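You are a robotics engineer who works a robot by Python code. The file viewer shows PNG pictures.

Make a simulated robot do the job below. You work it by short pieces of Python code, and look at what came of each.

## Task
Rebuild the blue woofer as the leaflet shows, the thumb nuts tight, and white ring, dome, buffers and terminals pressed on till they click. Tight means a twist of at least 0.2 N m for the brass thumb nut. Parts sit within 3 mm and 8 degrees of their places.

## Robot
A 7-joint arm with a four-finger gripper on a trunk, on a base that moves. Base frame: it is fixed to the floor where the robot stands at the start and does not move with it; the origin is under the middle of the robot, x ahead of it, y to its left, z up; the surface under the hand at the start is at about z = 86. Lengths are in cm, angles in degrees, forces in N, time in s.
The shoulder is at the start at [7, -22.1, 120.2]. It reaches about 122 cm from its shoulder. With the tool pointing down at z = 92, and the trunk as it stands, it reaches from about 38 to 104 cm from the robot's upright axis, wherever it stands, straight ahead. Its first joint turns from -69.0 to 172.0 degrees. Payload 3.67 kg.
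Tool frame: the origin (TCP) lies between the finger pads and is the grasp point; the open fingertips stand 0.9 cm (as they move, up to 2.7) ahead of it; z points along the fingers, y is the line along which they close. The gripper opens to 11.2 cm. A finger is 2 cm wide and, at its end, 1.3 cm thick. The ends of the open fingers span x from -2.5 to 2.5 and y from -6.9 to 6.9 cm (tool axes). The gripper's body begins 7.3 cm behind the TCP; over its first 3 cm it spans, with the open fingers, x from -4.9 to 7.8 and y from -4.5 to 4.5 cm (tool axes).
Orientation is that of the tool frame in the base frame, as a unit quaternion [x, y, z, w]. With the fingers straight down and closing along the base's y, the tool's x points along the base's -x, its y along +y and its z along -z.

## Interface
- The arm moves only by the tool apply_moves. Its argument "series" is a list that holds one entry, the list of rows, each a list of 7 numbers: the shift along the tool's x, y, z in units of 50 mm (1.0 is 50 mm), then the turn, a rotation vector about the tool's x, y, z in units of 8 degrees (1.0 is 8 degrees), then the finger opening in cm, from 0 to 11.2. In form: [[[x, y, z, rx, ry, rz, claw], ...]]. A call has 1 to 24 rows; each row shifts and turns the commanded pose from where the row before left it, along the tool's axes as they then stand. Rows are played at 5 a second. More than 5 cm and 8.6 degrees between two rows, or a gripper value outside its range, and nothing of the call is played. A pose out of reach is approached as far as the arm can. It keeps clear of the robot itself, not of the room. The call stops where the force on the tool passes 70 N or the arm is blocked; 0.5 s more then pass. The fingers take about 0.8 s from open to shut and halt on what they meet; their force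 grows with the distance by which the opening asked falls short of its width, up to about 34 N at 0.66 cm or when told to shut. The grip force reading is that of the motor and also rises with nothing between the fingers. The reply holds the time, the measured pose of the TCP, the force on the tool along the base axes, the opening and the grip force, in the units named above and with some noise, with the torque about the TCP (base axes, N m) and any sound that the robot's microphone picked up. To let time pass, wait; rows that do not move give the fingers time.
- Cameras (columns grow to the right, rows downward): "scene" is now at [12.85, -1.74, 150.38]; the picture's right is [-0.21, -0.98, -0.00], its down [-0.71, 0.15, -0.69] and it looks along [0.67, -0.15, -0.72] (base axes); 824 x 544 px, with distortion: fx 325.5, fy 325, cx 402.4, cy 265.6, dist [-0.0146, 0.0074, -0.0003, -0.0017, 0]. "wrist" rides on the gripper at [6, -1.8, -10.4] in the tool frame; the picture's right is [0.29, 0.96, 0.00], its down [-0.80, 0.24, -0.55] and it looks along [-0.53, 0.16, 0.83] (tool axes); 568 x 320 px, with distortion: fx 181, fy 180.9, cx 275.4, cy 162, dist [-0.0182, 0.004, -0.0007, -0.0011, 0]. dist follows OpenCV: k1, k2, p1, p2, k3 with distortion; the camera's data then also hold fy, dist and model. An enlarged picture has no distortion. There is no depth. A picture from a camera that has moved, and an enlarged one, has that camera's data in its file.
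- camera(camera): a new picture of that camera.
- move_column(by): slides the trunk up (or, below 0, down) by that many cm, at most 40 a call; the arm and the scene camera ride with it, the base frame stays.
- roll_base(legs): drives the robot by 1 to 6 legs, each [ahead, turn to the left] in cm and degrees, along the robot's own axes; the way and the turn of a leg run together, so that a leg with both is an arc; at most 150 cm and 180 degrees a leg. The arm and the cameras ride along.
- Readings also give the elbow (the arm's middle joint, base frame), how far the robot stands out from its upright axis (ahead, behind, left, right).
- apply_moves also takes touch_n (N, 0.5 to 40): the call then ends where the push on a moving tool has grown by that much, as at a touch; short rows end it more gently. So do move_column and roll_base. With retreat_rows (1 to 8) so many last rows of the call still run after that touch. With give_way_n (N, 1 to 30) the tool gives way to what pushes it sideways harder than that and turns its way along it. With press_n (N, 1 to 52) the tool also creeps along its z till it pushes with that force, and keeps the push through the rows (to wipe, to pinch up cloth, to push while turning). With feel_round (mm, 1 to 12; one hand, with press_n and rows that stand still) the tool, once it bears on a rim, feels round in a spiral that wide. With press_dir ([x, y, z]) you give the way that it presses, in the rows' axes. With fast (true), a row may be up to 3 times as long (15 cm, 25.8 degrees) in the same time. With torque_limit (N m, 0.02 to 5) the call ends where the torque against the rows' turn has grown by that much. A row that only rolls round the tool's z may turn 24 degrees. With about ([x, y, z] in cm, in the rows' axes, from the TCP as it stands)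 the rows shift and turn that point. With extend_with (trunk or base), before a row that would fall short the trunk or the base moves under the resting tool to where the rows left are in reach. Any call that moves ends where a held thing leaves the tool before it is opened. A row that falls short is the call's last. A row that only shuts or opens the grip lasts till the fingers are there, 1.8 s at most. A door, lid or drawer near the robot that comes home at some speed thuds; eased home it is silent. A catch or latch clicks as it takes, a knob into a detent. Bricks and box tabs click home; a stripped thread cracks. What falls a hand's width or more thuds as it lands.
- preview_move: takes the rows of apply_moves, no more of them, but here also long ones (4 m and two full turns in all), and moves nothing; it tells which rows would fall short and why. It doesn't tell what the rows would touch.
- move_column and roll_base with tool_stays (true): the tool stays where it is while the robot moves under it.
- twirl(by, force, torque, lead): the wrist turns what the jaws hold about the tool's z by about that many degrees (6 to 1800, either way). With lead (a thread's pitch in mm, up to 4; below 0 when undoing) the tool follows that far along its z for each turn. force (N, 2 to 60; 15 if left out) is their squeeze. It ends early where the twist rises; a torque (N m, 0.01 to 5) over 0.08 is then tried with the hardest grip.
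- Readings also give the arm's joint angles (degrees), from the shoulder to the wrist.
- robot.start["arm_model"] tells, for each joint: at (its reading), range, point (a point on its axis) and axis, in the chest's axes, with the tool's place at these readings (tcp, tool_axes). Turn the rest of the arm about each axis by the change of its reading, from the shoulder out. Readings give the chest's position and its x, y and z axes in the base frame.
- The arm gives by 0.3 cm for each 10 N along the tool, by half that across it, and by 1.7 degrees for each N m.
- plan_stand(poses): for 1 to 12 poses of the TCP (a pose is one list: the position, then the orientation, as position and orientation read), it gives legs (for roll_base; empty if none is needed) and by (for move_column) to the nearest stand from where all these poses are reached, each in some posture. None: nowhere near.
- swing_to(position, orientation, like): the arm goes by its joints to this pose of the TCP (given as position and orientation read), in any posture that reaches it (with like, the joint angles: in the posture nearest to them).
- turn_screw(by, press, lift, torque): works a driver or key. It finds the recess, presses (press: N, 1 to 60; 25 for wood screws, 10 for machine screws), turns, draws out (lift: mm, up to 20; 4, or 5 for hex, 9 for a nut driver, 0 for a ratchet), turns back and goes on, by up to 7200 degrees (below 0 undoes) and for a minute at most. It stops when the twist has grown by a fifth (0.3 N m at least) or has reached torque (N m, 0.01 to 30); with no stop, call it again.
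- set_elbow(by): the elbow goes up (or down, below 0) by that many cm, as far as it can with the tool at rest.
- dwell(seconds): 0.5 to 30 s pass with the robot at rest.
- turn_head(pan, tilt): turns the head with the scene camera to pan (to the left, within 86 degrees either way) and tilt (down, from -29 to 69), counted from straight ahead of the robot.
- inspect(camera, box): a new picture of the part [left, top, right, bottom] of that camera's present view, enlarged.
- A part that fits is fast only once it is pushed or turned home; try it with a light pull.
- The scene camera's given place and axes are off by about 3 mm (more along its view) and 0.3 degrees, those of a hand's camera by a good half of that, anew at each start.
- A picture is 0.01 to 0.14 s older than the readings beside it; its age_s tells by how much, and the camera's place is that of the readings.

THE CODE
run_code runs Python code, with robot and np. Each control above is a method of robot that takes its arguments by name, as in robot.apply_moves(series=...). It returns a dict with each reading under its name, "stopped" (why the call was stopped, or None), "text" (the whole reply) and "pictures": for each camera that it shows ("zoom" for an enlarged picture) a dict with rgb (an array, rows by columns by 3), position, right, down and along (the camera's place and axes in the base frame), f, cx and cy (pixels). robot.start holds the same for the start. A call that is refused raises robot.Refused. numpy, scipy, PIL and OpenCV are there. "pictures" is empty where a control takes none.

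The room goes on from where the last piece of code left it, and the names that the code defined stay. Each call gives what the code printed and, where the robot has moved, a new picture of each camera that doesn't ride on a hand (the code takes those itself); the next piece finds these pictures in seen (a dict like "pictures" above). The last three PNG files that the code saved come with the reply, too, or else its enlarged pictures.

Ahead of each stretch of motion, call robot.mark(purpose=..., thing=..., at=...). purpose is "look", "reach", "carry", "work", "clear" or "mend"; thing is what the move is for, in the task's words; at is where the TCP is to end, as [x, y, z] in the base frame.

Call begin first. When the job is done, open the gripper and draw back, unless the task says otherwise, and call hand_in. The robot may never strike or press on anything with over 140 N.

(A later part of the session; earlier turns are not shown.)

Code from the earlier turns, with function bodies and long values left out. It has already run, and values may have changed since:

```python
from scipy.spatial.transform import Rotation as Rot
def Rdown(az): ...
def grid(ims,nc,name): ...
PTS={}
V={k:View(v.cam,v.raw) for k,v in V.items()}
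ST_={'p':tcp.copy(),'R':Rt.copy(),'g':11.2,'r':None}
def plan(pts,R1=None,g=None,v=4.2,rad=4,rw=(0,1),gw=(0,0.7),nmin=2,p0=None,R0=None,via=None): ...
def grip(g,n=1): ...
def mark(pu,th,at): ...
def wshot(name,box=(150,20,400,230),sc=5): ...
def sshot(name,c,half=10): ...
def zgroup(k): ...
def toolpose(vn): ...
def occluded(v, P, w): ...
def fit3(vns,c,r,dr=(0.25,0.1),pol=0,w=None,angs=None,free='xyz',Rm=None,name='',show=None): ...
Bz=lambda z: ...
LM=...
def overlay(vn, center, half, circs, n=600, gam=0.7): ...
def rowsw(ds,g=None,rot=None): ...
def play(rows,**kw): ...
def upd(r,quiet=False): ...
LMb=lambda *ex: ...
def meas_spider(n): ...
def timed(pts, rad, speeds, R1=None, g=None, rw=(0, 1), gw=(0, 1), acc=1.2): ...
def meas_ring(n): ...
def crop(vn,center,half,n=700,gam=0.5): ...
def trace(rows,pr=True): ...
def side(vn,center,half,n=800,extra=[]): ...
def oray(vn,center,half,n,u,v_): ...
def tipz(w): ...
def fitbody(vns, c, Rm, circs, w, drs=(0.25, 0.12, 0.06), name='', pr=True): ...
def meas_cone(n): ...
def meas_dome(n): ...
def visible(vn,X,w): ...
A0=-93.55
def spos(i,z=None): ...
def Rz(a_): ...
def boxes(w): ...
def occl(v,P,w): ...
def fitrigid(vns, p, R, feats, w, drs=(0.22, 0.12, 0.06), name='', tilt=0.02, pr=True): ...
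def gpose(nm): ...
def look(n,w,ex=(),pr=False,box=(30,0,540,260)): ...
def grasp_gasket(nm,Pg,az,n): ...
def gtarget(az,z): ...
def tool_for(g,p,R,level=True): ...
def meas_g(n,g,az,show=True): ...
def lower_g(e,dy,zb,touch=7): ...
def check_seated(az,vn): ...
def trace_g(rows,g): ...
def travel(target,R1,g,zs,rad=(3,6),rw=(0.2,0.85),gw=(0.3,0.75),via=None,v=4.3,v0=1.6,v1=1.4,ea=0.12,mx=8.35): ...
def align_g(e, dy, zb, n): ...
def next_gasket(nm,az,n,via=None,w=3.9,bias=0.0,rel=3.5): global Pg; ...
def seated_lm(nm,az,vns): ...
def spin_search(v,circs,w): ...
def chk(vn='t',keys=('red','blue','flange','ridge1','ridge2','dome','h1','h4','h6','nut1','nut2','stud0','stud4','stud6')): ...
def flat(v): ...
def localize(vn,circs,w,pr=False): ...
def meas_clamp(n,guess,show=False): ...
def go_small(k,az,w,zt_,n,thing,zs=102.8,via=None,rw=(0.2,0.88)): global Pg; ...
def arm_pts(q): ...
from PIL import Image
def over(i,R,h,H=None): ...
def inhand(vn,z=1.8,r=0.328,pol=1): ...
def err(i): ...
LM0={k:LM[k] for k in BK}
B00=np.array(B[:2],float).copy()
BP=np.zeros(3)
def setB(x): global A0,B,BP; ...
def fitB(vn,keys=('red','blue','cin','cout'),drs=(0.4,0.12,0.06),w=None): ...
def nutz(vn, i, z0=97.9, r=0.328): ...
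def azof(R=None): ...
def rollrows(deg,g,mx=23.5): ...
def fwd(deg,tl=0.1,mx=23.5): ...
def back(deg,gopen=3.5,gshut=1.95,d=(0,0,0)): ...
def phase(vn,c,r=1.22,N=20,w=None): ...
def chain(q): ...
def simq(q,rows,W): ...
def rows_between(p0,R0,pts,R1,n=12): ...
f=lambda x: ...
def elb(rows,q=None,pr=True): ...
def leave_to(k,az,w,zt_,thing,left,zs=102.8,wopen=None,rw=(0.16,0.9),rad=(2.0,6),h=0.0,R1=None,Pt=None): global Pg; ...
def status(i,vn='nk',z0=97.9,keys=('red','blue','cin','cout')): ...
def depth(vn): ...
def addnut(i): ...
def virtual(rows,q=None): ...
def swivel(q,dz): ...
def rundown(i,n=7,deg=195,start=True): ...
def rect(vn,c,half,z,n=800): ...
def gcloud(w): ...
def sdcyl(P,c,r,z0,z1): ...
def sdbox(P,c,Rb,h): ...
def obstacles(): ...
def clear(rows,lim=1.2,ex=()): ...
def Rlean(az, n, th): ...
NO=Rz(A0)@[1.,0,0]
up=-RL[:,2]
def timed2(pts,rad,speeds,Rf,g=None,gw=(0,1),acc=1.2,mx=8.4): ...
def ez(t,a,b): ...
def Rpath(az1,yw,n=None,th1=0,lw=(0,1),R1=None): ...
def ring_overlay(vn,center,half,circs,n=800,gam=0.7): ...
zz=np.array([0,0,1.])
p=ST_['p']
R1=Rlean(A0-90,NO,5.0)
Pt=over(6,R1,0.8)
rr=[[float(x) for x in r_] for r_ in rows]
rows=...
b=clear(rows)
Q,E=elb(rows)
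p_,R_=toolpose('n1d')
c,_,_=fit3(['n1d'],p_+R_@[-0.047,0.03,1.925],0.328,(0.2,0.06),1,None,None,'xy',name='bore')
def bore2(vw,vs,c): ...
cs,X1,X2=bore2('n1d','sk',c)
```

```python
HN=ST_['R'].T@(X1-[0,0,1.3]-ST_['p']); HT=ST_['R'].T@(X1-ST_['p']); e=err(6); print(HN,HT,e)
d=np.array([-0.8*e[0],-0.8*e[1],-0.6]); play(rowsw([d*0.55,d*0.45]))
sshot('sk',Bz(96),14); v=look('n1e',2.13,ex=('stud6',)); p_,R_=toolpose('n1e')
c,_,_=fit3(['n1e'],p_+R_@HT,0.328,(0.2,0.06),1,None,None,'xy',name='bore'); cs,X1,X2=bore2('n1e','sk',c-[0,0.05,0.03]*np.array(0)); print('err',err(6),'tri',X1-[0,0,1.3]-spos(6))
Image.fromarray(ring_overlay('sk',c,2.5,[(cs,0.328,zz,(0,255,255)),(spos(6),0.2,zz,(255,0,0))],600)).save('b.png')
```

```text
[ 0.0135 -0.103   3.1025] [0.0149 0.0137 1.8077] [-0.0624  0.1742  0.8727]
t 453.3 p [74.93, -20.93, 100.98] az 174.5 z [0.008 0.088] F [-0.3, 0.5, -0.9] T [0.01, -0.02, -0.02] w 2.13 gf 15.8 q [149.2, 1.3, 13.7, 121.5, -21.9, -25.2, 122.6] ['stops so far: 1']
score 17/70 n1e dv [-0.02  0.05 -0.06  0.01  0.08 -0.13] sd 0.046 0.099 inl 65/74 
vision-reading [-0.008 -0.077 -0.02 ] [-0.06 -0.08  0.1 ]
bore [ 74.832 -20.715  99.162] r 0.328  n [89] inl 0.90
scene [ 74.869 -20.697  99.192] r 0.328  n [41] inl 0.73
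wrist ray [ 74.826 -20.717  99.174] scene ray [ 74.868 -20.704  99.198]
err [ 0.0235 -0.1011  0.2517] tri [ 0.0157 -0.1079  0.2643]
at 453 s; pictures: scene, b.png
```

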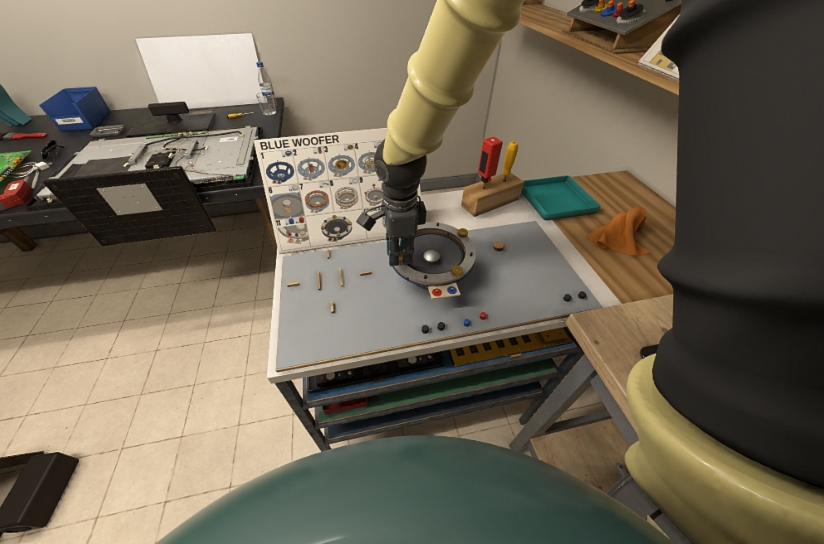

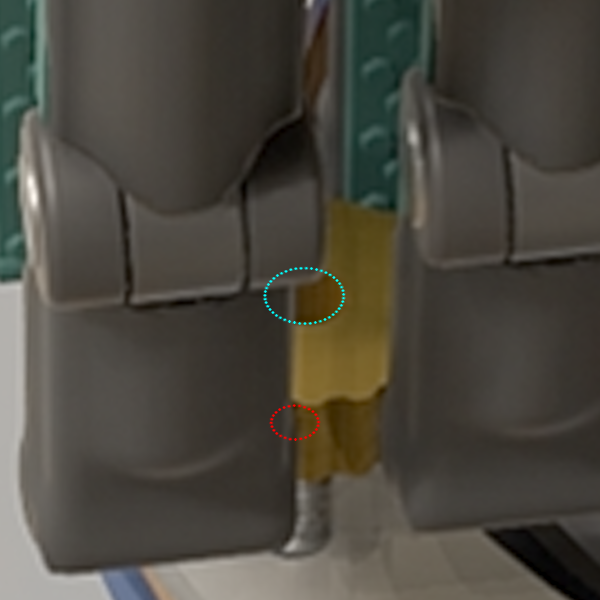

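```python
r=play(rowsw([[-0.025,0.065,-0.14]]+[[0,0,-0.15]]*8),touch_n=4.5)
sshot('sk',Bz(96),14); fitB('sk'); v=look('n1f',2.13,ex=('stud6',)); p_,R_=toolpose('n1f'); print('err',err(6))
c,_,_=fit3(['n1f'],p_+R_@HT,0.328,(0.2,0.06),1,None,None,'xy',name='bore')
Image.fromarray(ring_overlay('n1f',c,2.0,[(c,0.328,zz,(0,255,255)),(spos(6),0.2,zz,(255,0,0))],600)).save('a.png')
```

```text
t 455.6 p [74.83, -20.9, 99.97] az 174.5 z [0.006 0.09 ] F [-0.9, -0.7, 1.0] T [-0.03, 0.02, -0.01] w 2.13 gf 15.4 q [148.3, 0.7, 13.4, 121.5, -21.7, -24.1, 122.5] ['stops so far: 1', "stopped in row 9: the force on the tool changed by as much as was asked; the commanded pose now lies on the row's line, as far along as the tool got"]
basket [-0.021 -0.    -1.635] inl 241/261
score 17/68 n1f dv [-0.04 -0.03 -0.03  0.01 -0.02 -0.01] sd 0.035 0.077 inl 56/69 
vision-reading [-0.03   0.088 -0.001] [-0.09 -0.14  0.09]
err [-0.0251  0.0238 -0.7405]
bore [ 74.78  -20.647  98.17 ] r 0.328  n [90] inl 0.74
at 456 s; pictures: scene, a.png
```

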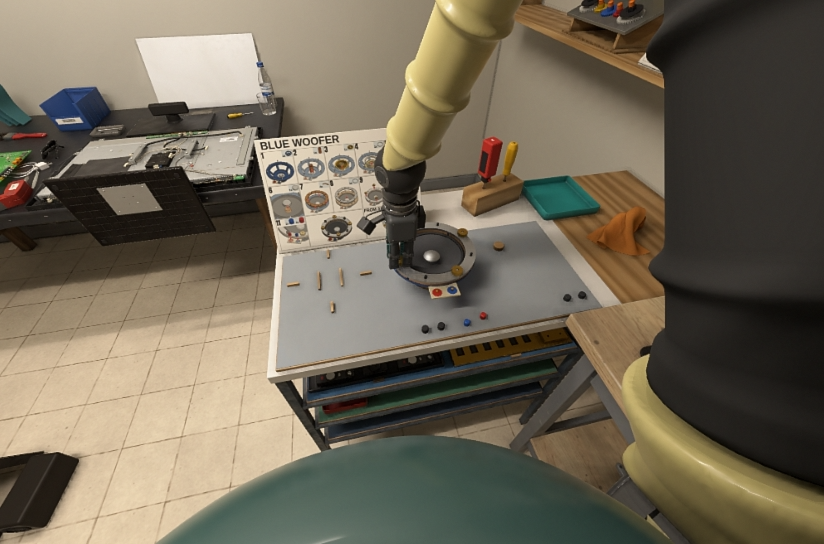

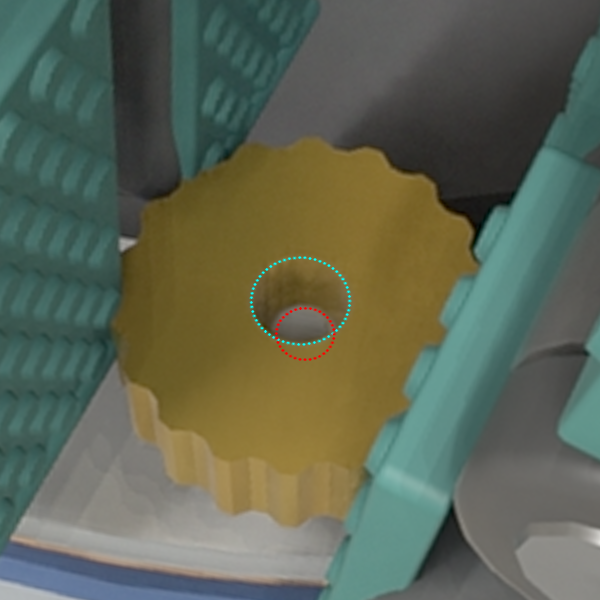

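```python
mark('work','brass thumb nut',spos(6,99.4))
Pn=spos(6,98.10+1.76); p=ST_['p']; R0=ST_['R']; Ru=Rdown(azof()-4+4)
rv=np.degrees(Rot.from_matrix(R0.T@Rdown(azof()+5)).as_rotvec())
rows=[[0,0,0,0,0,0,3.55],list(R0.T@(Pn-p)/5)+list(rv/8)+[3.55]]+rollrows(-(-36-(azof()+5)),3.55)
HW=0; clear(rows,0.6); Q,E=elb(rows); elb(rollrows(195,2),Q[-1])
r=play(rows); v=look('n1g',3.5,ex=('stud6',)); print('tool-stud',ST_['p']-spos(6)); c=nutz('n1g',6,98.1)
Image.fromarray(overlay('n1g',c,3,[(c,0.328),(c,1.3),(spos(6),0.2)],700)).save('n2.png')
```

```text
rows 10 clearances {}
elbow max x [107. -43. 151.] end [107. -43. 151.] q [134.  28.  38. 119. -63. -52.   5.] J2 min 1
elbow max x [106. -43. 151.] end [ 79. -47. 162.] q [148.  -5.   9. 119.  -1. -29. 149.] J2 min -5
t 458.2 p [74.85, -20.8, 99.87] az -35.7 z [-0.001  0.003] F [0.0, -0.2, 0.5] T [-0.02, -0.01, -0.02] w 3.59 gf 0.1 q [133.7, 28.3, 37.6, 119.0, -63.4, -51.6, 5.8] ['stops so far: 1']
score 71/178 n1g dv [-0.03  0.06 -0.04  0.12  0.    0.05] sd 0.012 0.045 inl 189/250 
vision-reading [ 0.022 -0.146  0.02 ] [-0.03 -0.01  0.17]
tool-stud [ 0.028  -0.1873  2.2727]
bore [ 74.836 -20.626  98.6  ] r 0.328  n [60] inl 0.68
 on axis [ 74.842 -20.629  98.613] side [0.014 0.035]
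at 458 s; pictures: scene, n2.png
```

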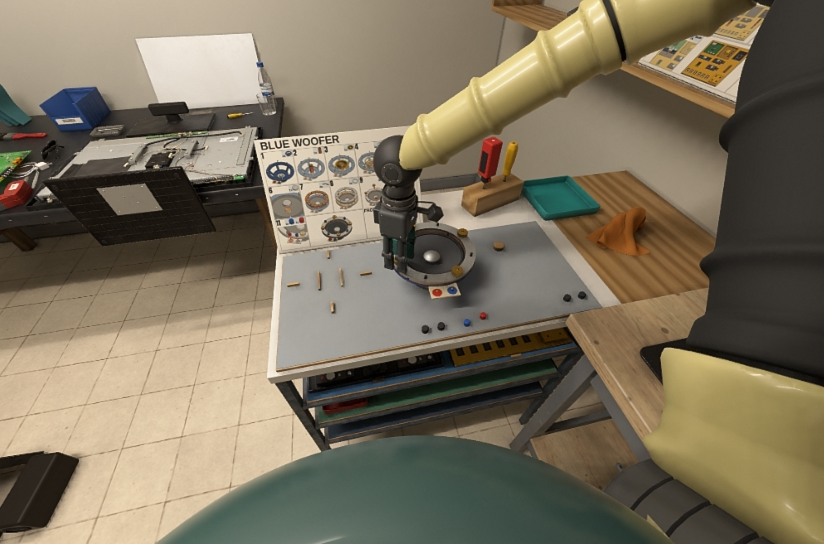

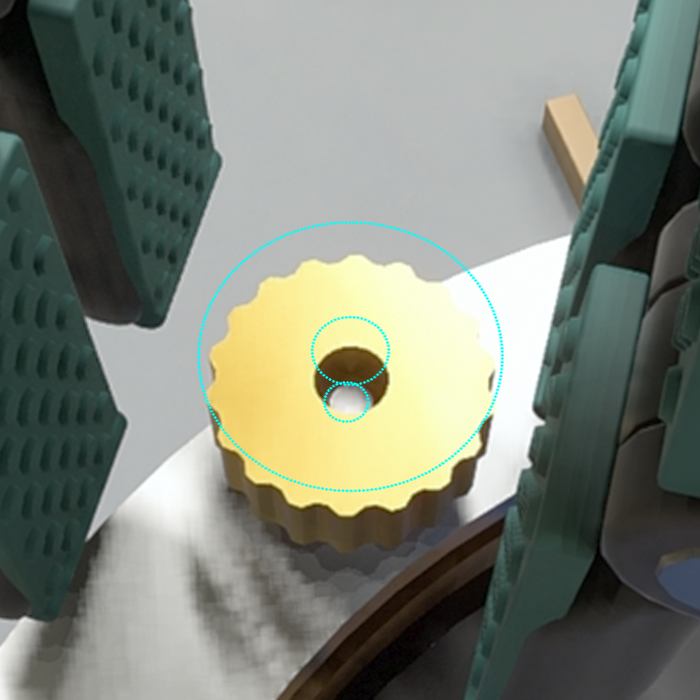

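```python
r=play(rowsw([[-0.02,0.15,-0.03]],g=3.2)+[[0,0,0,0,0,0,1.85]])
r=rundown(6,4)
wshot('nk',(200,60,350,200),5); depth('nk'); sshot('sk',Bz(96),14); fitB('sk')
```

```text
t 459.0 p [74.93, -20.71, 99.96] az -35.9 z [-0.002  0.001] F [-0.6, -1.0, 0.1] T [-0.02, 0.02, 0.02] w 2.26 gf 16.2 q [133.7, 28.4, 37.6, 118.7, -63.1, -51.7, 5.5] ['stops so far: 1']
t 462.2 p [74.9, -20.77, 99.71] az 128.6 z [-0.004 -0.   ] F [-3.1, -0.9, 2.9] T [0.01, 0.02, 0.05] w 2.16 gf 11.7 q [148.4, -8.9, 6.4, 118.5, 9.1, -29.4, 140.5] ['stops so far: 1']
t 466.0 p [74.85, -20.7, 99.75] az -36.3 z [0.001 0.002] F [-0.8, -0.6, 1.3] T [0.06, -0.02, -0.02] w 2.25 gf 16.5 q [135.7, 25.6, 34.5, 118.6, -60.2, -48.6, 3.8] ['stops so far: 1']
   elbow [104.49, -43.37, 152.25]
t 468.4 p [74.94, -20.65, 99.7] az 128.8 z [-0.005 -0.002] F [-0.6, -0.7, 0.3] T [-0.04, 0.0, 0.01] w 2.2 gf 14.0 q [148.2, -8.1, 6.8, 118.6, 7.4, -29.1, 141.6] ['stops so far: 1']
   rolled 194.9 elbow [75.85, -46.96, 161.87]
t 472.1 p [74.94, -20.66, 99.71] az -36.3 z [-0.001  0.003] F [-1.4, -0.2, 0.7] T [0.0, 0.0, 0.01] w 2.12 gf 10.0 q [135.6, 25.6, 34.4, 118.7, -60.4, -48.5, 4.0] ['stops so far: 1']
   elbow [104.41, -43.34, 152.14]
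t 474.9 p [74.92, -20.62, 99.65] az 128.9 z [-0.004 -0.005] F [-0.6, -1.5, -0.8] T [-0.05, 0.06, -0.05] w 2.1 gf 9.4 q [148.1, -7.8, 7.1, 118.5, 6.2, -29.1, 142.6] ['stops so far: 1']
   rolled 194.9 elbow [75.98, -46.92, 162.21]
t 478.7 p [74.85, -20.79, 99.72] az -36.0 z [-0.003 -0.001] F [-1.6, -1.1, 0.2] T [0.0, -0.01, -0.03] w 2.18 gf 13.6 q [135.3, 26.1, 34.9, 118.5, -60.4, -49.1, 3.7] ['stops so far: 1']
   elbow [104.71, -43.26, 151.94]
t 481.2 p [74.84, -20.78, 99.67] az 128.8 z [-0.004 -0.003] F [-3.5, -0.7, 0.3] T [0.01, -0.02, 0.03] w 2.12 gf 12.5 q [148.1, -7.5, 7.3, 118.6, 5.4, -29.0, 143.5] ['stops so far: 1']
   rolled 195.0 elbow [76.24, -47.05, 161.99]
total 780
bore [ 74.891 -20.626  97.93 ] r 0.328  n [90] inl 0.90
nut top above tip 0.27 -> z 97.88 contrast 55
basket [-0.012  0.003 -1.789] inl 236/265
at 481 s; pictures: scene, n2.png
```

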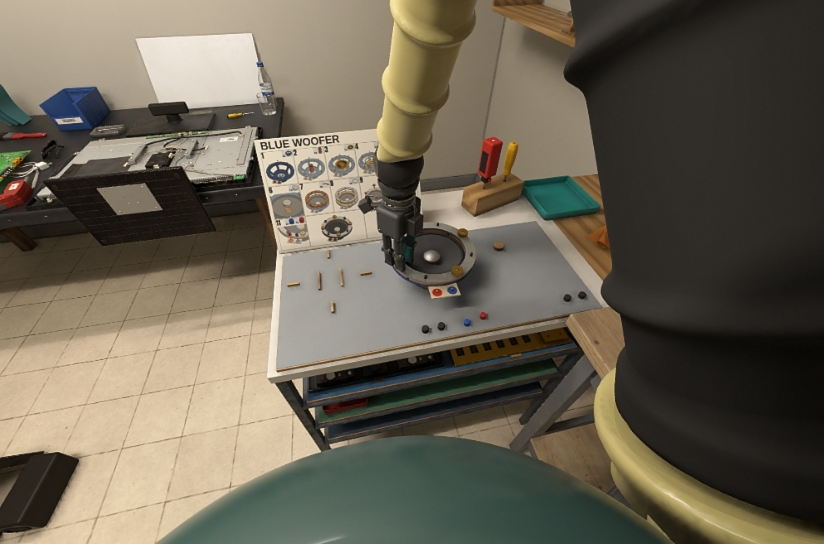

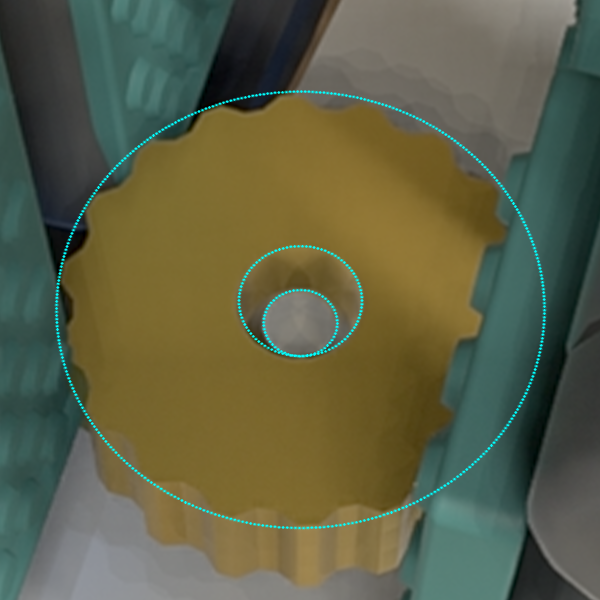

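```python
print(ST_['r']['text']); print(ST_['p'],ST_['g'],azof())
wshot('nk',(200,60,350,200),5); depth('nk')
```

```text
t: 481.2
position: [74.84, -20.78, 99.67]
orientation: [0.432, 0.902, -0.002, -0.001]
wrist_force: [-3.5, -0.7, 0.3]
torque: [0.01, -0.02, 0.03]
grip_width: 2.12
grasp_force: 12.5
joint angles: [148.1, -7.5, 7.3, 118.6, 5.4, -29.0, 143.5]
elbow: [76.24, -47.05, 161.99]
joints allow a turn about the tool's z of: [30.0, -360.0]
trunk travel left (down, up): [-65.0, 19.0]
robot x, y, heading: [59.35, -83.41, 86.8]
stands out: [69.4, 28.0, 30.0, 30.0]
chest position: [59.44, -83.45, 120.21]
chest axes: [[0.0555, 0.9985, -0.0003], [-0.9985, 0.0555, -0.0002], [-0.0002, 0.0003, 1.0]]
head pan, tilt: [-12.4, 46.5]
stops so far: 1
[ 74.8725 -20.7397  99.6544] 1.85 -231.1703579212945
bore [ 74.893 -20.625  97.93 ] r 0.328  n [90] inl 0.89
nut top above tip 0.27 -> z 97.88 contrast 58
at 481 s; pictures: n2.png
```

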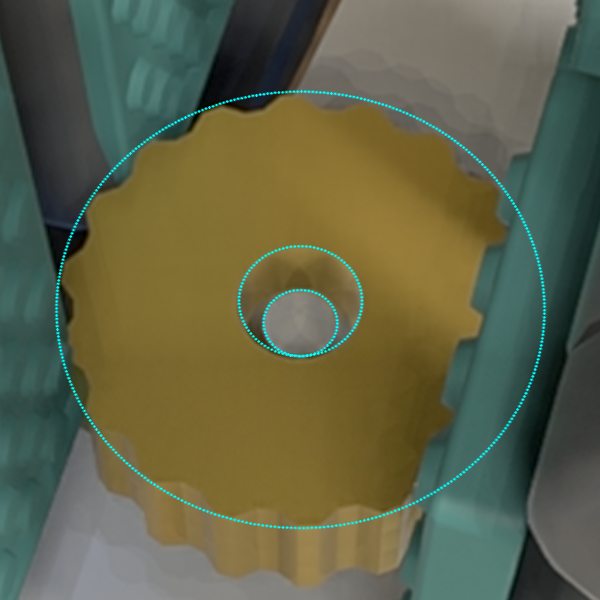

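```python
mark('work','brass thumb nut',spos(6,99.35))
r=rundown(6,3,start=False)
if not r['stopped']:
    r=robot.twirl(by=360,force=15,torque=0.3,lead=1); upd(r); print(r['elbow']); ST_['g']=r['grip_width']
sshot('sk',Bz(96),14); fitB('sk'); v=look('nk',ST_['r']['grip_width'],ex=('stud6',)); c=nutz('nk',6,97.7)
Image.fromarray(overlay('nk',c,3,[(c,0.328),(c,1.3),(spos(6),0.2)],700)).save('n2.png')
```

```text
t 484.9 p [74.87, -20.82, 99.68] az -36.1 z [ 0. -0.] F [-1.8, -0.2, 1.8] T [0.0, -0.01, 0.03] w 2.24 gf 16.0 q [135.2, 26.3, 35.1, 118.7, -61.2, -49.1, 4.5] ['stops so far: 1']
   elbow [105.08, -43.42, 151.68]
t 487.3 p [74.88, -20.82, 99.65] az 128.3 z [-0.003  0.004] F [-4.0, 1.3, 0.6] T [-0.04, 0.18, 0.06] w 2.24 gf 15.9 q [148.2, -7.3, 7.5, 118.8, 4.8, -28.5, 144.4] ['stops so far: 1']
   rolled 195.2 elbow [76.6, -47.0, 162.01]
t 491.4 p [74.82, -20.64, 99.38] az -35.7 z [-0.002  0.001] F [-0.4, -1.3, 0.9] T [0.0, 0.01, 0.03] w 2.13 gf 11.8 q [134.6, 26.5, 35.6, 118.6, -61.4, -49.6, 4.3] ['stops so far: 1']
   elbow [105.24, -43.41, 151.66]
t 493.8 p [74.83, -20.62, 99.34] az 128.8 z [-0.003 -0.001] F [2.3, -1.9, -2.4] T [-0.02, -0.03, 0.01] w 2.08 gf 11.3 q [148.0, -6.8, 7.8, 118.6, 4.0, -28.8, 144.9] ['stops so far: 1']
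   rolled 195.0 elbow [77.31, -46.81, 162.12]
t 497.5 p [74.84, -20.74, 99.56] az -35.9 z [-0.004  0.001] F [-1.5, -1.5, 0.3] T [0.03, -0.03, -0.03] w 2.17 gf 13.1 q [134.5, 27.0, 36.0, 118.6, -61.7, -50.0, 4.6] ['stops so far: 1']
   elbow [105.73, -43.15, 151.1]
t 499.9 p [74.88, -20.83, 99.42] az 128.5 z [-0.004 -0.   ] F [-1.5, 2.0, 0.1] T [0.03, 0.04, 0.04] w 2.1 gf 12.2 q [147.9, -6.2, 8.2, 118.7, 2.5, -28.7, 146.3] ['stops so far: 1']
   rolled 195.1 elbow [77.52, -46.67, 161.95]
total 585
t 520.9 p [74.84, -20.61, 99.42] az -132.2 z [-0.005 -0.002] F [-0.5, 0.0, 0.5] T [-0.02, 0.03, 0.0] w 3.16 gf 0.1 q [145.7, 4.0, 15.2, 118.7, -22.7, -30.6, 69.3] ['mean force: [-0.15, -0.13, 0.14]', 'stops so far: 1', 'fingers rolled: 115.0', 'strokes: 3', 'stopped: the twist at the wrist rose to the torque asked for']
[86.25, -45.75, 161.01]
basket [-0.061 -0.02  -1.323] inl 251/271
score 94/231 nk dv [-0.07  0.04  0.01  0.15  0.03  0.01] sd 0.009 0.028 inl 234/286 
vision-reading [-0.007 -0.089  0.026] [0.04 0.22 0.13]
bore [ 74.789 -20.741  97.8  ] r 0.328  n [90] inl 1.00
 on axis [ 74.795 -20.727  97.769] side [-0.009  0.004]
at 521 s; pictures: scene, n2.png
```

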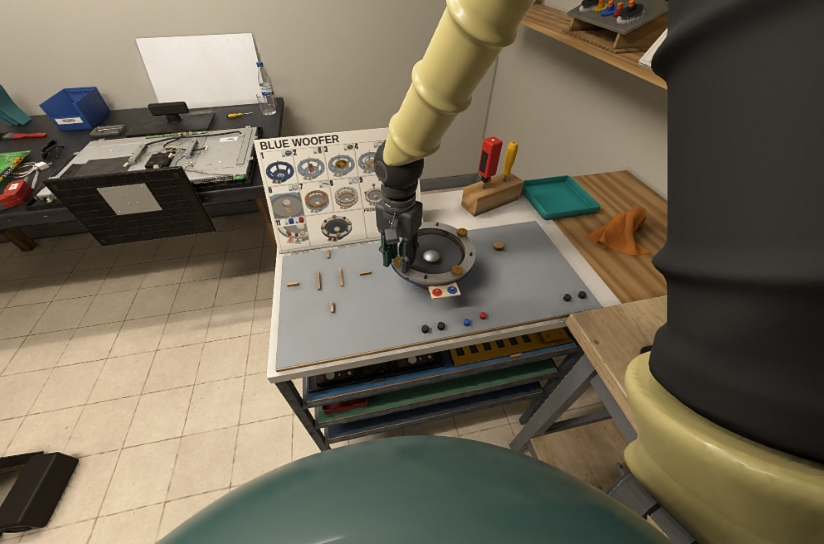

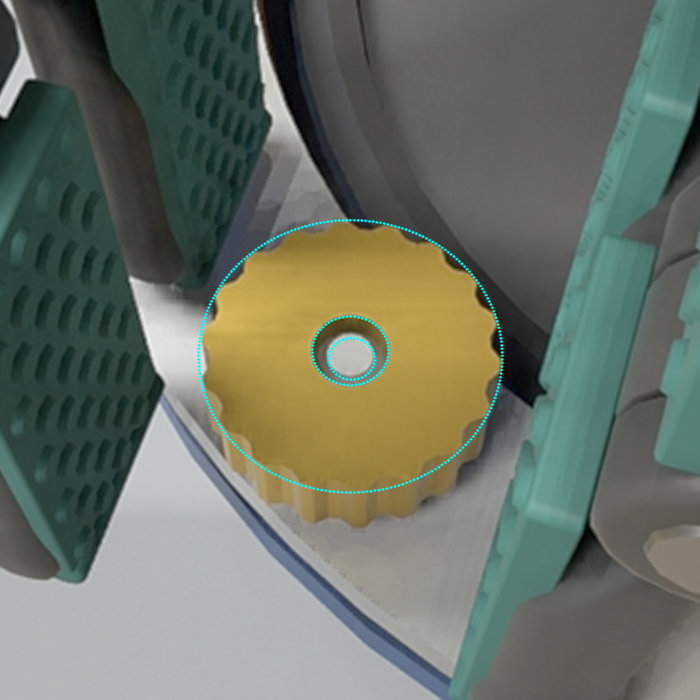

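```python
addnut(6)
sshot('sk',Bz(96),14); fitB('sk',keys=('red','blue','n0','n2','n4'),drs=(0.15,0.08,0.05))
def relink(k,c): LM0[k]=(np.r_[B00,0]+Rz(-BP[2])@(np.array(c)-np.r_[B00+BP[:2],0]),)+tuple(LM0[k][1:]); LM[k]=(np.array(c),)+tuple(LM0[k][1:])
for k in ('n0','n2','n4','red','blue'): fit3(['sk'],LM[k][0],LM[k][1],(0.08,0.05),0,None,None,'xy',name=k+str(LM[k][0].round(3)))
for k in ('cin','cout','ridge1','ridge2'):
    c,_,_=fit3(['sk'],LM[k][0],LM[k][1],(0.12,0.06),0,None,np.arange(-120,140,2),'xy',name=k+str(LM[k][0].round(3)))
    if k in('cin','cout'): relink(k,c)
LM.pop('ridge1'); LM.pop('ridge2')
ims=[overlay('sk',LM[k][0],0.8,[(LM[k][0],LM[k][1])],300) for k in ('pin1','pin3','pin7','n2')]; grid(ims,4,'g.png')
HW=0; sav=dict(ST_)
for az in (-95,-105,-112,-120):
    Pg=np.r_[PTS['buf1'][:2],87.73+tipz(2.0)]; ST_.update(sav); ST_['p']=Pg+[0,0,10]; ST_['R']=Rdown(az); ST_['g']=2.0; ST_['r']=dict(sav['r'],grip_width=2.0); print(az,end=' '); clear(plan([Pg],v=1))
ST_.update(sav)
```

```text
basket [-0.038 -0.016 -1.441] inl 221/256
n0[ 86.478 -26.776  97.68 ] [ 86.471 -26.758  97.68 ] r 0.328  n [90] inl 0.63
n2[ 92.544 -15.119  97.69 ] [ 92.541 -15.124  97.69 ] r 0.328  n [90] inl 0.80
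n4[80.887 -9.053 97.69 ] [80.873 -9.103 97.69 ] r 0.328  n [26] inl 0.50
red[ 80.944 -29.708  94.932] [ 80.943 -29.713  94.932] r 1.097  n [90] inl 1.00
blue[ 84.328 -30.004  94.93 ] [ 84.326 -30.007  94.93 ] r 1.097  n [90] inl 0.99
cin[ 83.648 -17.973  96.37 ] [ 83.624 -17.968  96.37 ] r 7.980  n [109] inl 0.95
cout[ 83.648 -17.973  96.37 ] [ 83.616 -17.969  96.37 ] r 10.394  n [104] inl 0.88
ridge1[ 83.664 -17.901  95.361] [ 83.794 -17.985  95.361] r 6.980  n [119] inl 0.76
ridge2[ 83.664 -17.901  95.361] [ 83.79  -17.985  95.361] r 7.690  n [95] inl 0.74
-95 rows 14 clearances {'plate': (0.39, 13), 'buf1': (0.32, 13), 'buf2': (0.65, 11), 'tray': (0.42, 13)}
-105 rows 14 clearances {'plate': (0.66, 4), 'buf1': (0.32, 13), 'buf2': (0.53, 13), 'tray': (0.42, 13)}
-112 rows 14 clearances {'plate': (0.8, 4), 'buf1': (0.32, 13), 'buf2': (0.41, 13), 'tray': (0.42, 13)}
-120 rows 14 clearances {'plate': (1.05, 8), 'buf1': (0.32, 13), 'buf2': (0.22, 11), 'tray': (0.42, 13)}
at 521 s; pictures: g.png
```

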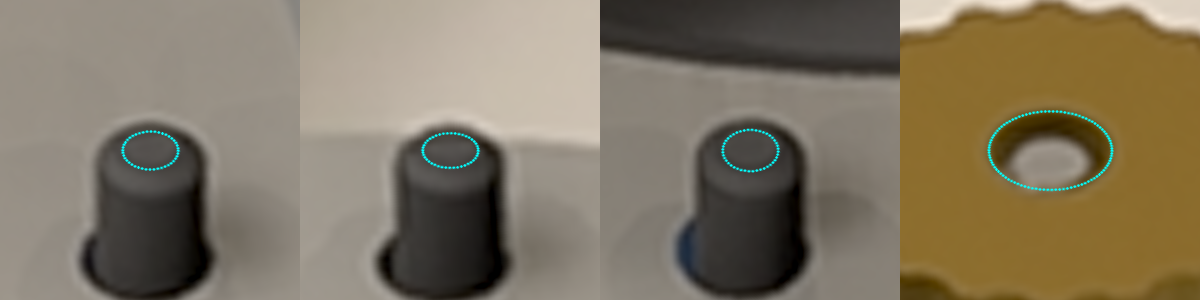

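```python
def goto_part(k,az,w,thing,left,off=np.zeros(3),tipZ=87.73,zs=102.5,out=0.6,h=1.15,vn='pa',yw=(0.2,0.8),gw=(0.3,0.65),run=True,lift=None):
    global Pg,HW
    HW=0; Pg=np.r_[LM[k][0][:2],tipZ+tipz(w)]+off; p=ST_['p']
    pts=[[p[0],p[1],zs] if lift is None else lift,np.r_[(Pg+out*NO)[:2],zs],Pg+[0,0,h]]
    rows=timed2(pts,[1.8,4.5],[(0,1.7),(5,4.0),(-8,3.8),(-0.01,1.1)],Rpath(az,yw,None,0,(0.2,0.6)),w,gw=gw)
    b=clear(rows); Q,E=elb(rows); print('J4 max %.0f'%Q[:,3].max()); assert E[:,0].max()<116 and Q[:,3].max()<143.5
    if not run: return rows
    assert min(x[0] for x in b.values())>0.12
    mark('clear',left,[p[0],p[1],zs]); mark('reach',thing,Pg)
    r=play(rows); print(r['elbow']); look(vn,r['grip_width']); print('off',(ST_['p']-Pg).round(3)); return r
r=goto_part('buf1',-105,2.1,'buffer','brass thumb nut')
Image.fromarray(overlay('pa',LM['buf1'][0],5,[LM['buf1'][:2],LM['buf2'][:2]],800)).save('a.png')
```

```text
rows 10 clearances {'ring': (0.7, 0), 'post6': (0.34, 0), 'plate': (0.8, 8), 'buf1': (0.45, 9), 'buf2': (0.69, 9)}
elbow max x [ 89. -53. 166.] end [ 84. -44. 160.] q [144.   1.  11. 136. -39. -11.  58.] J2 min 1
J4 max 137
t 523.4 p [77.34, -33.76, 91.42] az -105.4 z [0. 0.] F [0.6, -0.5, -0.1] T [0.0, 0.01, -0.02] w 2.16 gf 0.1 q [143.8, 0.4, 10.5, 135.7, -36.8, -10.9, 56.7] ['stops so far: 1']
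[83.34, -44.37, 160.2]
score 26/72 pa dv [ 0.09 -0.    0.05 -0.01 -0.26  0.01] sd 0.027 0.106 inl 63/67 
vision-reading [ 0.049  0.017 -0.176] [-0.05 -0.22 -0.25]
off [0.081 0.002 0.972]
at 523 s; pictures: scene, a.png
```

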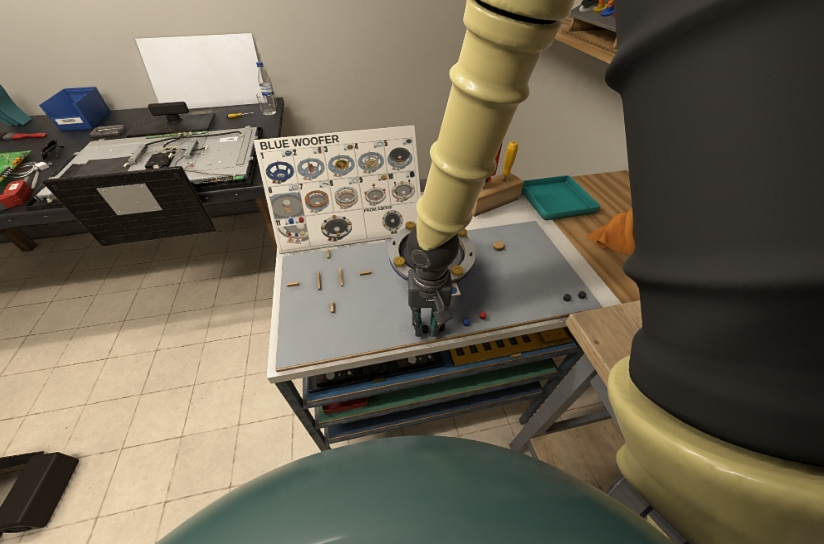

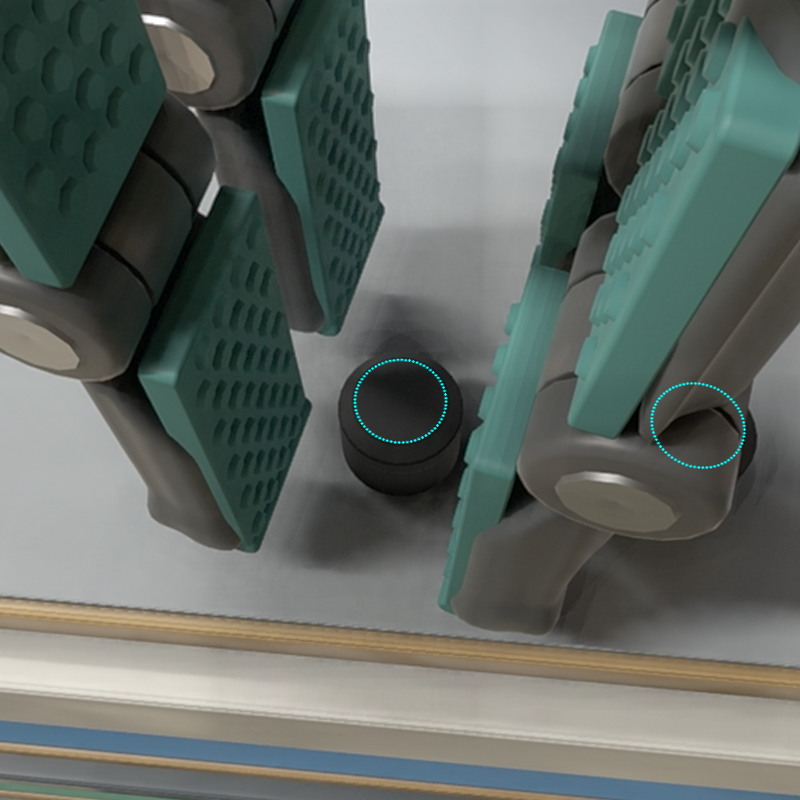

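```python
def down_grip(g,vn='pb',dz=0.0):
    d=Pg-ST_['p']+[0,0,dz]; d[:2]*=0.8
    r=play(rowsw([d*0.45,d*0.37,d*0.18])); look(vn,r['grip_width']); print('off',(ST_['p']-Pg).round(3)); return r
r=down_grip(0.55,dz=-0.04); ZT=ST_['p'][2]-88.61; print('top in tool z',ZT,'reading',r['position'][2]-88.61)
assert np.linalg.norm((ST_['p']-Pg)[:2])<0.3
r=grip(0.55); w=r['grip_width']; LM.pop('buf1')
v=look('pc',w); p_,R_=toolpose('pc'); c=p_+R_@[-0.03,0,ZT]
Image.fromarray(overlay('pc',c,2.5,[(c,0.57),(c-[0,0,0.2],0.8)],800,0.55)).save('a.png')
sshot('sp',c,5); Image.fromarray(overlay('sp',c,3,[(c,0.57),(c-[0,0,1.3],0.8)],700,0.6)).save('b.png')
```

```text
t 524.1 p [77.3, -33.63, 90.34] az -105.4 z [0.002 0.001] F [-0.3, 0.2, -1.1] T [0.04, 0.03, 0.01] w 2.16 gf 0.0 q [142.6, -0.6, 10.1, 135.3, -36.7, -9.5, 56.9] ['stops so far: 1']
score 22/66 pb dv [-0.02  0.08  0.   -0.01 -0.15 -0.04] sd 0.026 0.106 inl 57/65 
vision-reading [-0.035  0.087 -0.013] [ 0.03  0.01 -0.02]
off [-0.004  0.11  -0.021]
top in tool z 1.6439348466651325 reading 1.730000000000004
t 524.9 p [77.11, -33.87, 90.22] az -105.4 z [0. 0.] F [-0.1, -1.3, 1.0] T [-0.01, 0.0, 0.01] w 1.14 gf 28.9 q [142.6, -0.7, 10.1, 135.3, -36.7, -9.5, 56.9] ['mean force: [-0.19, -0.25, -0.04]', 'stops so far: 1']
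score 17/48 pc dv [ 0.07 -0.01 -0.02  0.01 -0.01 -0.03] sd 0.042 0.097 inl 43/47 
vision-reading [-0.091 -0.009  0.077] [-0.07  0.12  0.08]
at 525 s; pictures: scene, a.png, b.png
```

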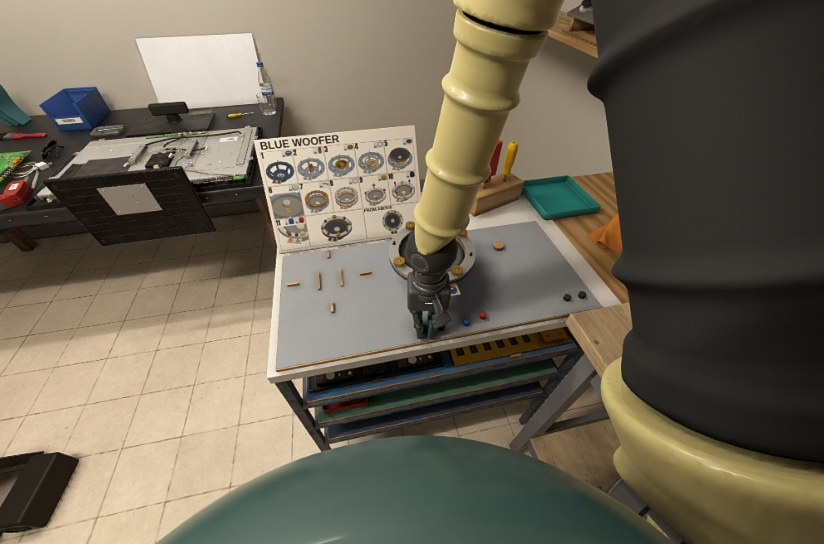

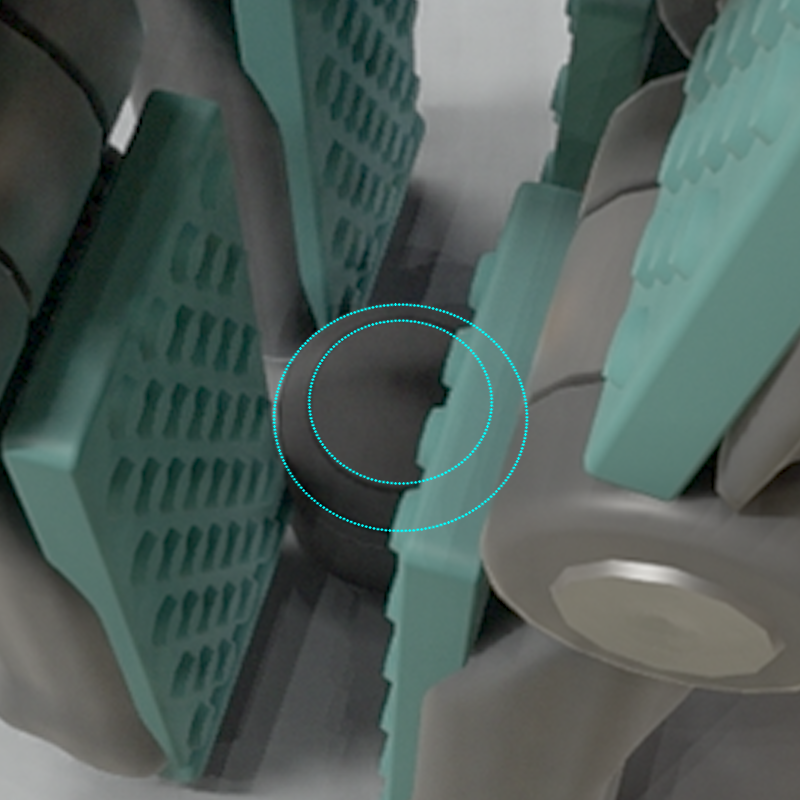

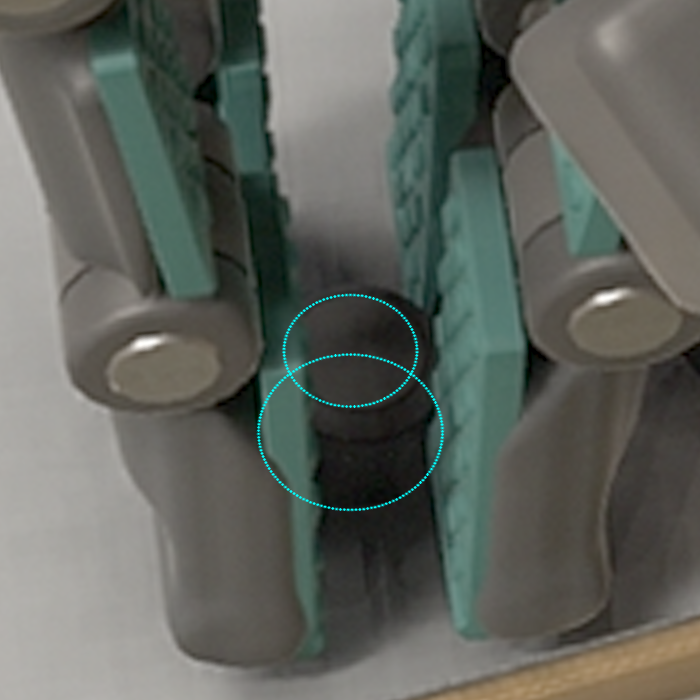

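```python
def carry_to(i,az,thing,vn='qa',h=0.6,zs=102.4,out=0.3,yw=(0.2,0.85),ex=()):
    global HW
    HW=ST_['r']['grip_width']; R1=Rdown(az); Pt=over(i,R1,h); p=ST_['p']
    rows=timed2([np.r_[(p+out*NO)[:2],zs],np.r_[Pt[:2],zs],Pt],[3.5,1.5],[(0,1.5),(5,4.0),(-7,3.8),(-0.01,1.0)],Rpath(az,yw,None,0,(0.2,0.6)))
    b=clear(rows); Q,E=elb(rows); print('J4 max %.0f'%Q[:,3].max()); assert E[:,0].max()<116 and Q[:,3].max()<143.5 and min([x[0] for x in b.values()]+[1])>0.15
    mark('carry',thing,Pt-[0,0,h+0.68]); r=play(rows); print(r['elbow'])
    sshot('sk',Bz(96),14); look(vn,r['grip_width'],ex=('pin%d'%i,)+tuple(ex),pr=True); print('err',err(i).round(3)); return r
def showheld(vn,i,r1=0.57,r2=0.8):
    c=ST_['p']+ST_['R']@(HN-[0,0,1.3])
    a=overlay(vn,c,2.2,[(c,r1),(c-[0,0,0.2],r2)],600,0.55); b=overlay('sk',c-[0,0,1],2.2,[(c,r1),(c-[0,0,1.3],r2),(spos(i),0.148,(255,0,0)),(spos(i,96.41),0.29,(255,0,0))],600,0.55); grid([a,b],2,'a.png')
HN=np.array([-0.02,0,2.98])
r=carry_to(5,-105,'buffer'); showheld('qa',5)
```

```text
rows 12 clearances {'plate': (0.84, 1), 'tray': (0.75, 0), 'buf2': (1.08, 0), 'post5': (1.17, 11)}
elbow max x [ 92. -45. 160.] end [ 91. -43. 158.] q [141.   9.  19. 109. -31. -40.  47.] J2 min -0
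J4 max 136
t 527.8 p [75.24, -13.8, 100.77] az -104.7 z [-0.001  0.002] F [-0.2, 0.1, 0.1] T [0.02, 0.02, -0.01] w 1.14 gf 28.1 q [140.4, 10.0, 20.3, 108.8, -32.8, -39.9, 47.9] ['stops so far: 1']
[91.6, -43.09, 157.72]
score 57/93 qa dv [-0.02 -0.05 -0.01 -0.08 -0.04  0.01] sd 0.015 0.046 inl 121/125 [(7.98, 45, 0.004, 1.0), (10.39, 32, 0.0, 0.9), (0.33, 24, -0.0, 1.0), (0.33, 24, 0.003, 1.0)]
vision-reading [-0.027 -0.035 -0.003] [ 0.12 -0.05  0.11]
err [-0.084 -0.074  0.627]
at 528 s; pictures: scene, a.png
```

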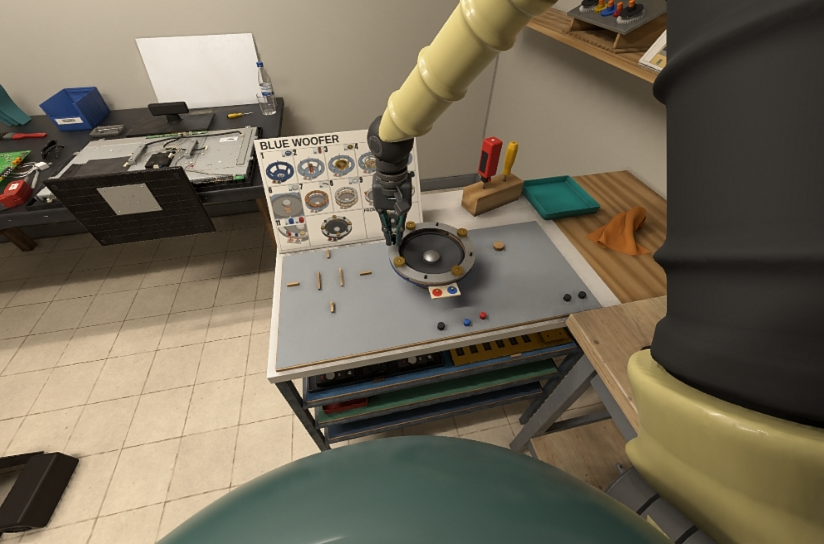

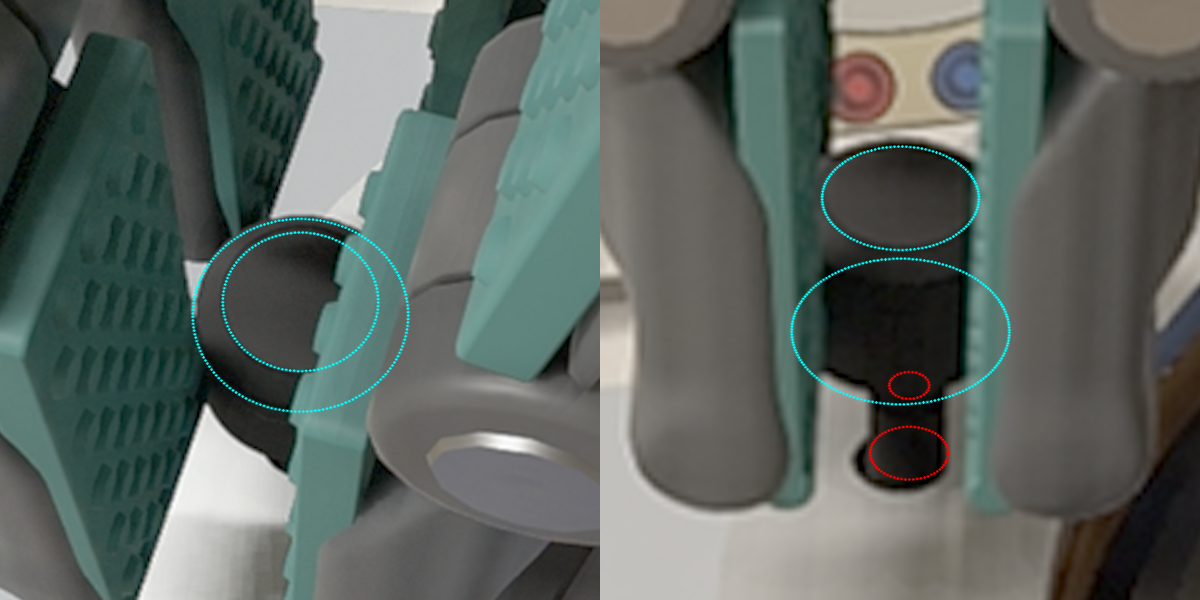

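```python
def insert(i,tn=6,gain=0.75,extra=0.25,depth=0.68):
    e=err(i); n=int(np.ceil((e[2]-0.3+depth+extra)/0.16))
    r=play(rowsw([[-gain*e[0],-gain*e[1],-0.3]]+[[0,0,-0.16]]*n),touch_n=tn); return r
def after(vn,i):
    sshot('sk',Bz(96),14); fitB('sk',keys=('red','blue','cin','cout'),drs=(0.2,0.08,0.05)); look(vn,ST_['r']['grip_width'],ex=('pin%d'%i,)); print('err',err(i).round(3)); showheld(vn,i)
mark('work','buffer',ST_['p']-[0,0,1.3])
r=insert(5); after('qb',5)
```

```text
t 530.4 p [75.41, -13.66, 99.43] az -105.0 z [ 0.003 -0.   ] F [-0.6, -0.8, 1.4] T [-0.07, -0.12, 0.07] w 1.14 gf 27.8 q [139.4, 9.5, 19.8, 108.7, -32.8, -38.8, 47.9] ['heard: snap', 'stops so far: 1', "stopped in row 9: the force on the tool changed by as much as was asked; the commanded pose now lies on the row's line, as far along as the tool got"]
basket [-0.042 -0.02  -1.424] inl 261/280
score 53/87 qb dv [ 0.02 -0.   -0.   -0.09 -0.03 -0.  ] sd 0.016 0.048 inl 106/113 
vision-reading [ 0.013 -0.005 -0.081] [0.07 0.07 0.09]
err [-0.001 -0.012 -0.721]
at 530 s; pictures: scene, a.png
```

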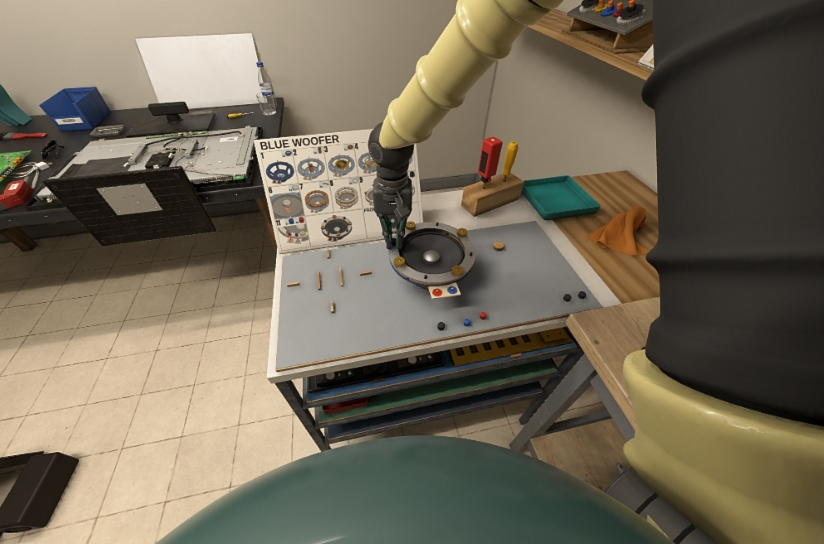

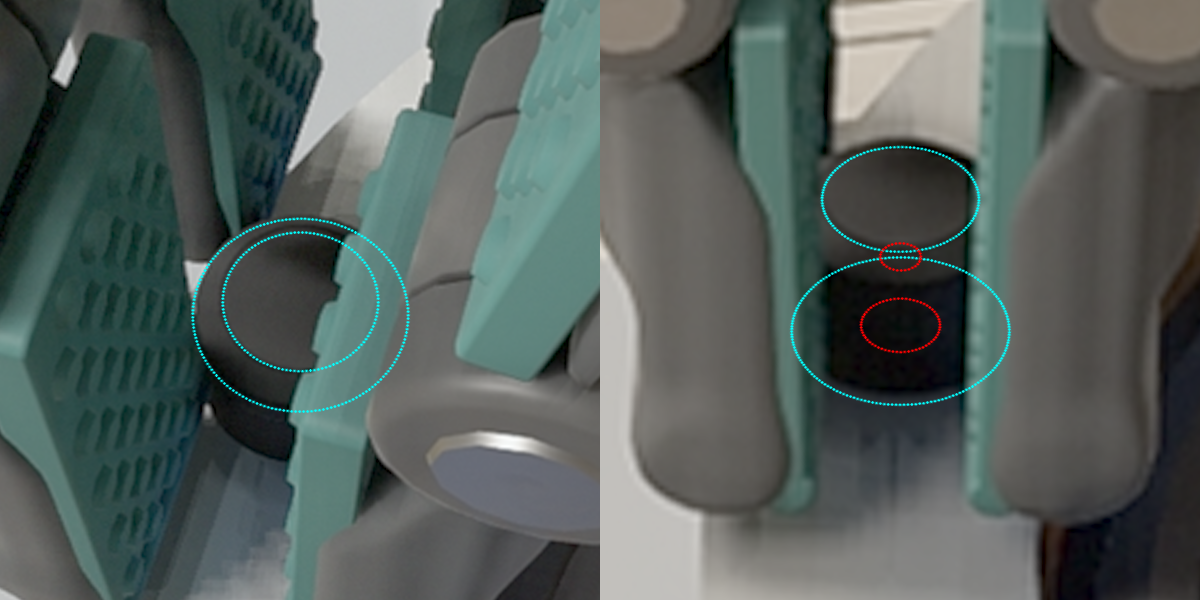

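```python
def pull(d=0.16):
    z0=ST_['r']['position'][2]; r=play(rowsw([[0,0,d*0.55],[0,0,d*0.45],[0,0,0],[0,0,0],[0,0,0]])); print('dz %.2f'%(r['position'][2]-z0)); return r
r=pull(0.17); look('qc',1.14,ex=('pin5',)); print(err(5))
```

```text
t 531.4 p [75.43, -13.65, 99.44] az -104.8 z [-0.004  0.002] F [-3.6, 1.3, -4.1] T [0.05, 0.18, -0.02] w 1.14 gf 28.0 q [139.4, 9.7, 19.8, 108.8, -32.9, -38.5, 47.8] ['mean force: [-3.66, 1.11, -3.68]', 'stops so far: 1']
dz 0.01
score 49/86 qc dv [-0.02 -0.06  0.04  0.03 -0.09 -0.01] sd 0.016 0.050 inl 107/114 
vision-reading [-0.002 -0.002 -0.153] [0.15 0.15 0.14]
[-0.0142 -0.0013 -0.7275]
at 531 s; pictures: scene, 2859_zoom.png, 2860_zoom.png, 2861_zoom.png
```

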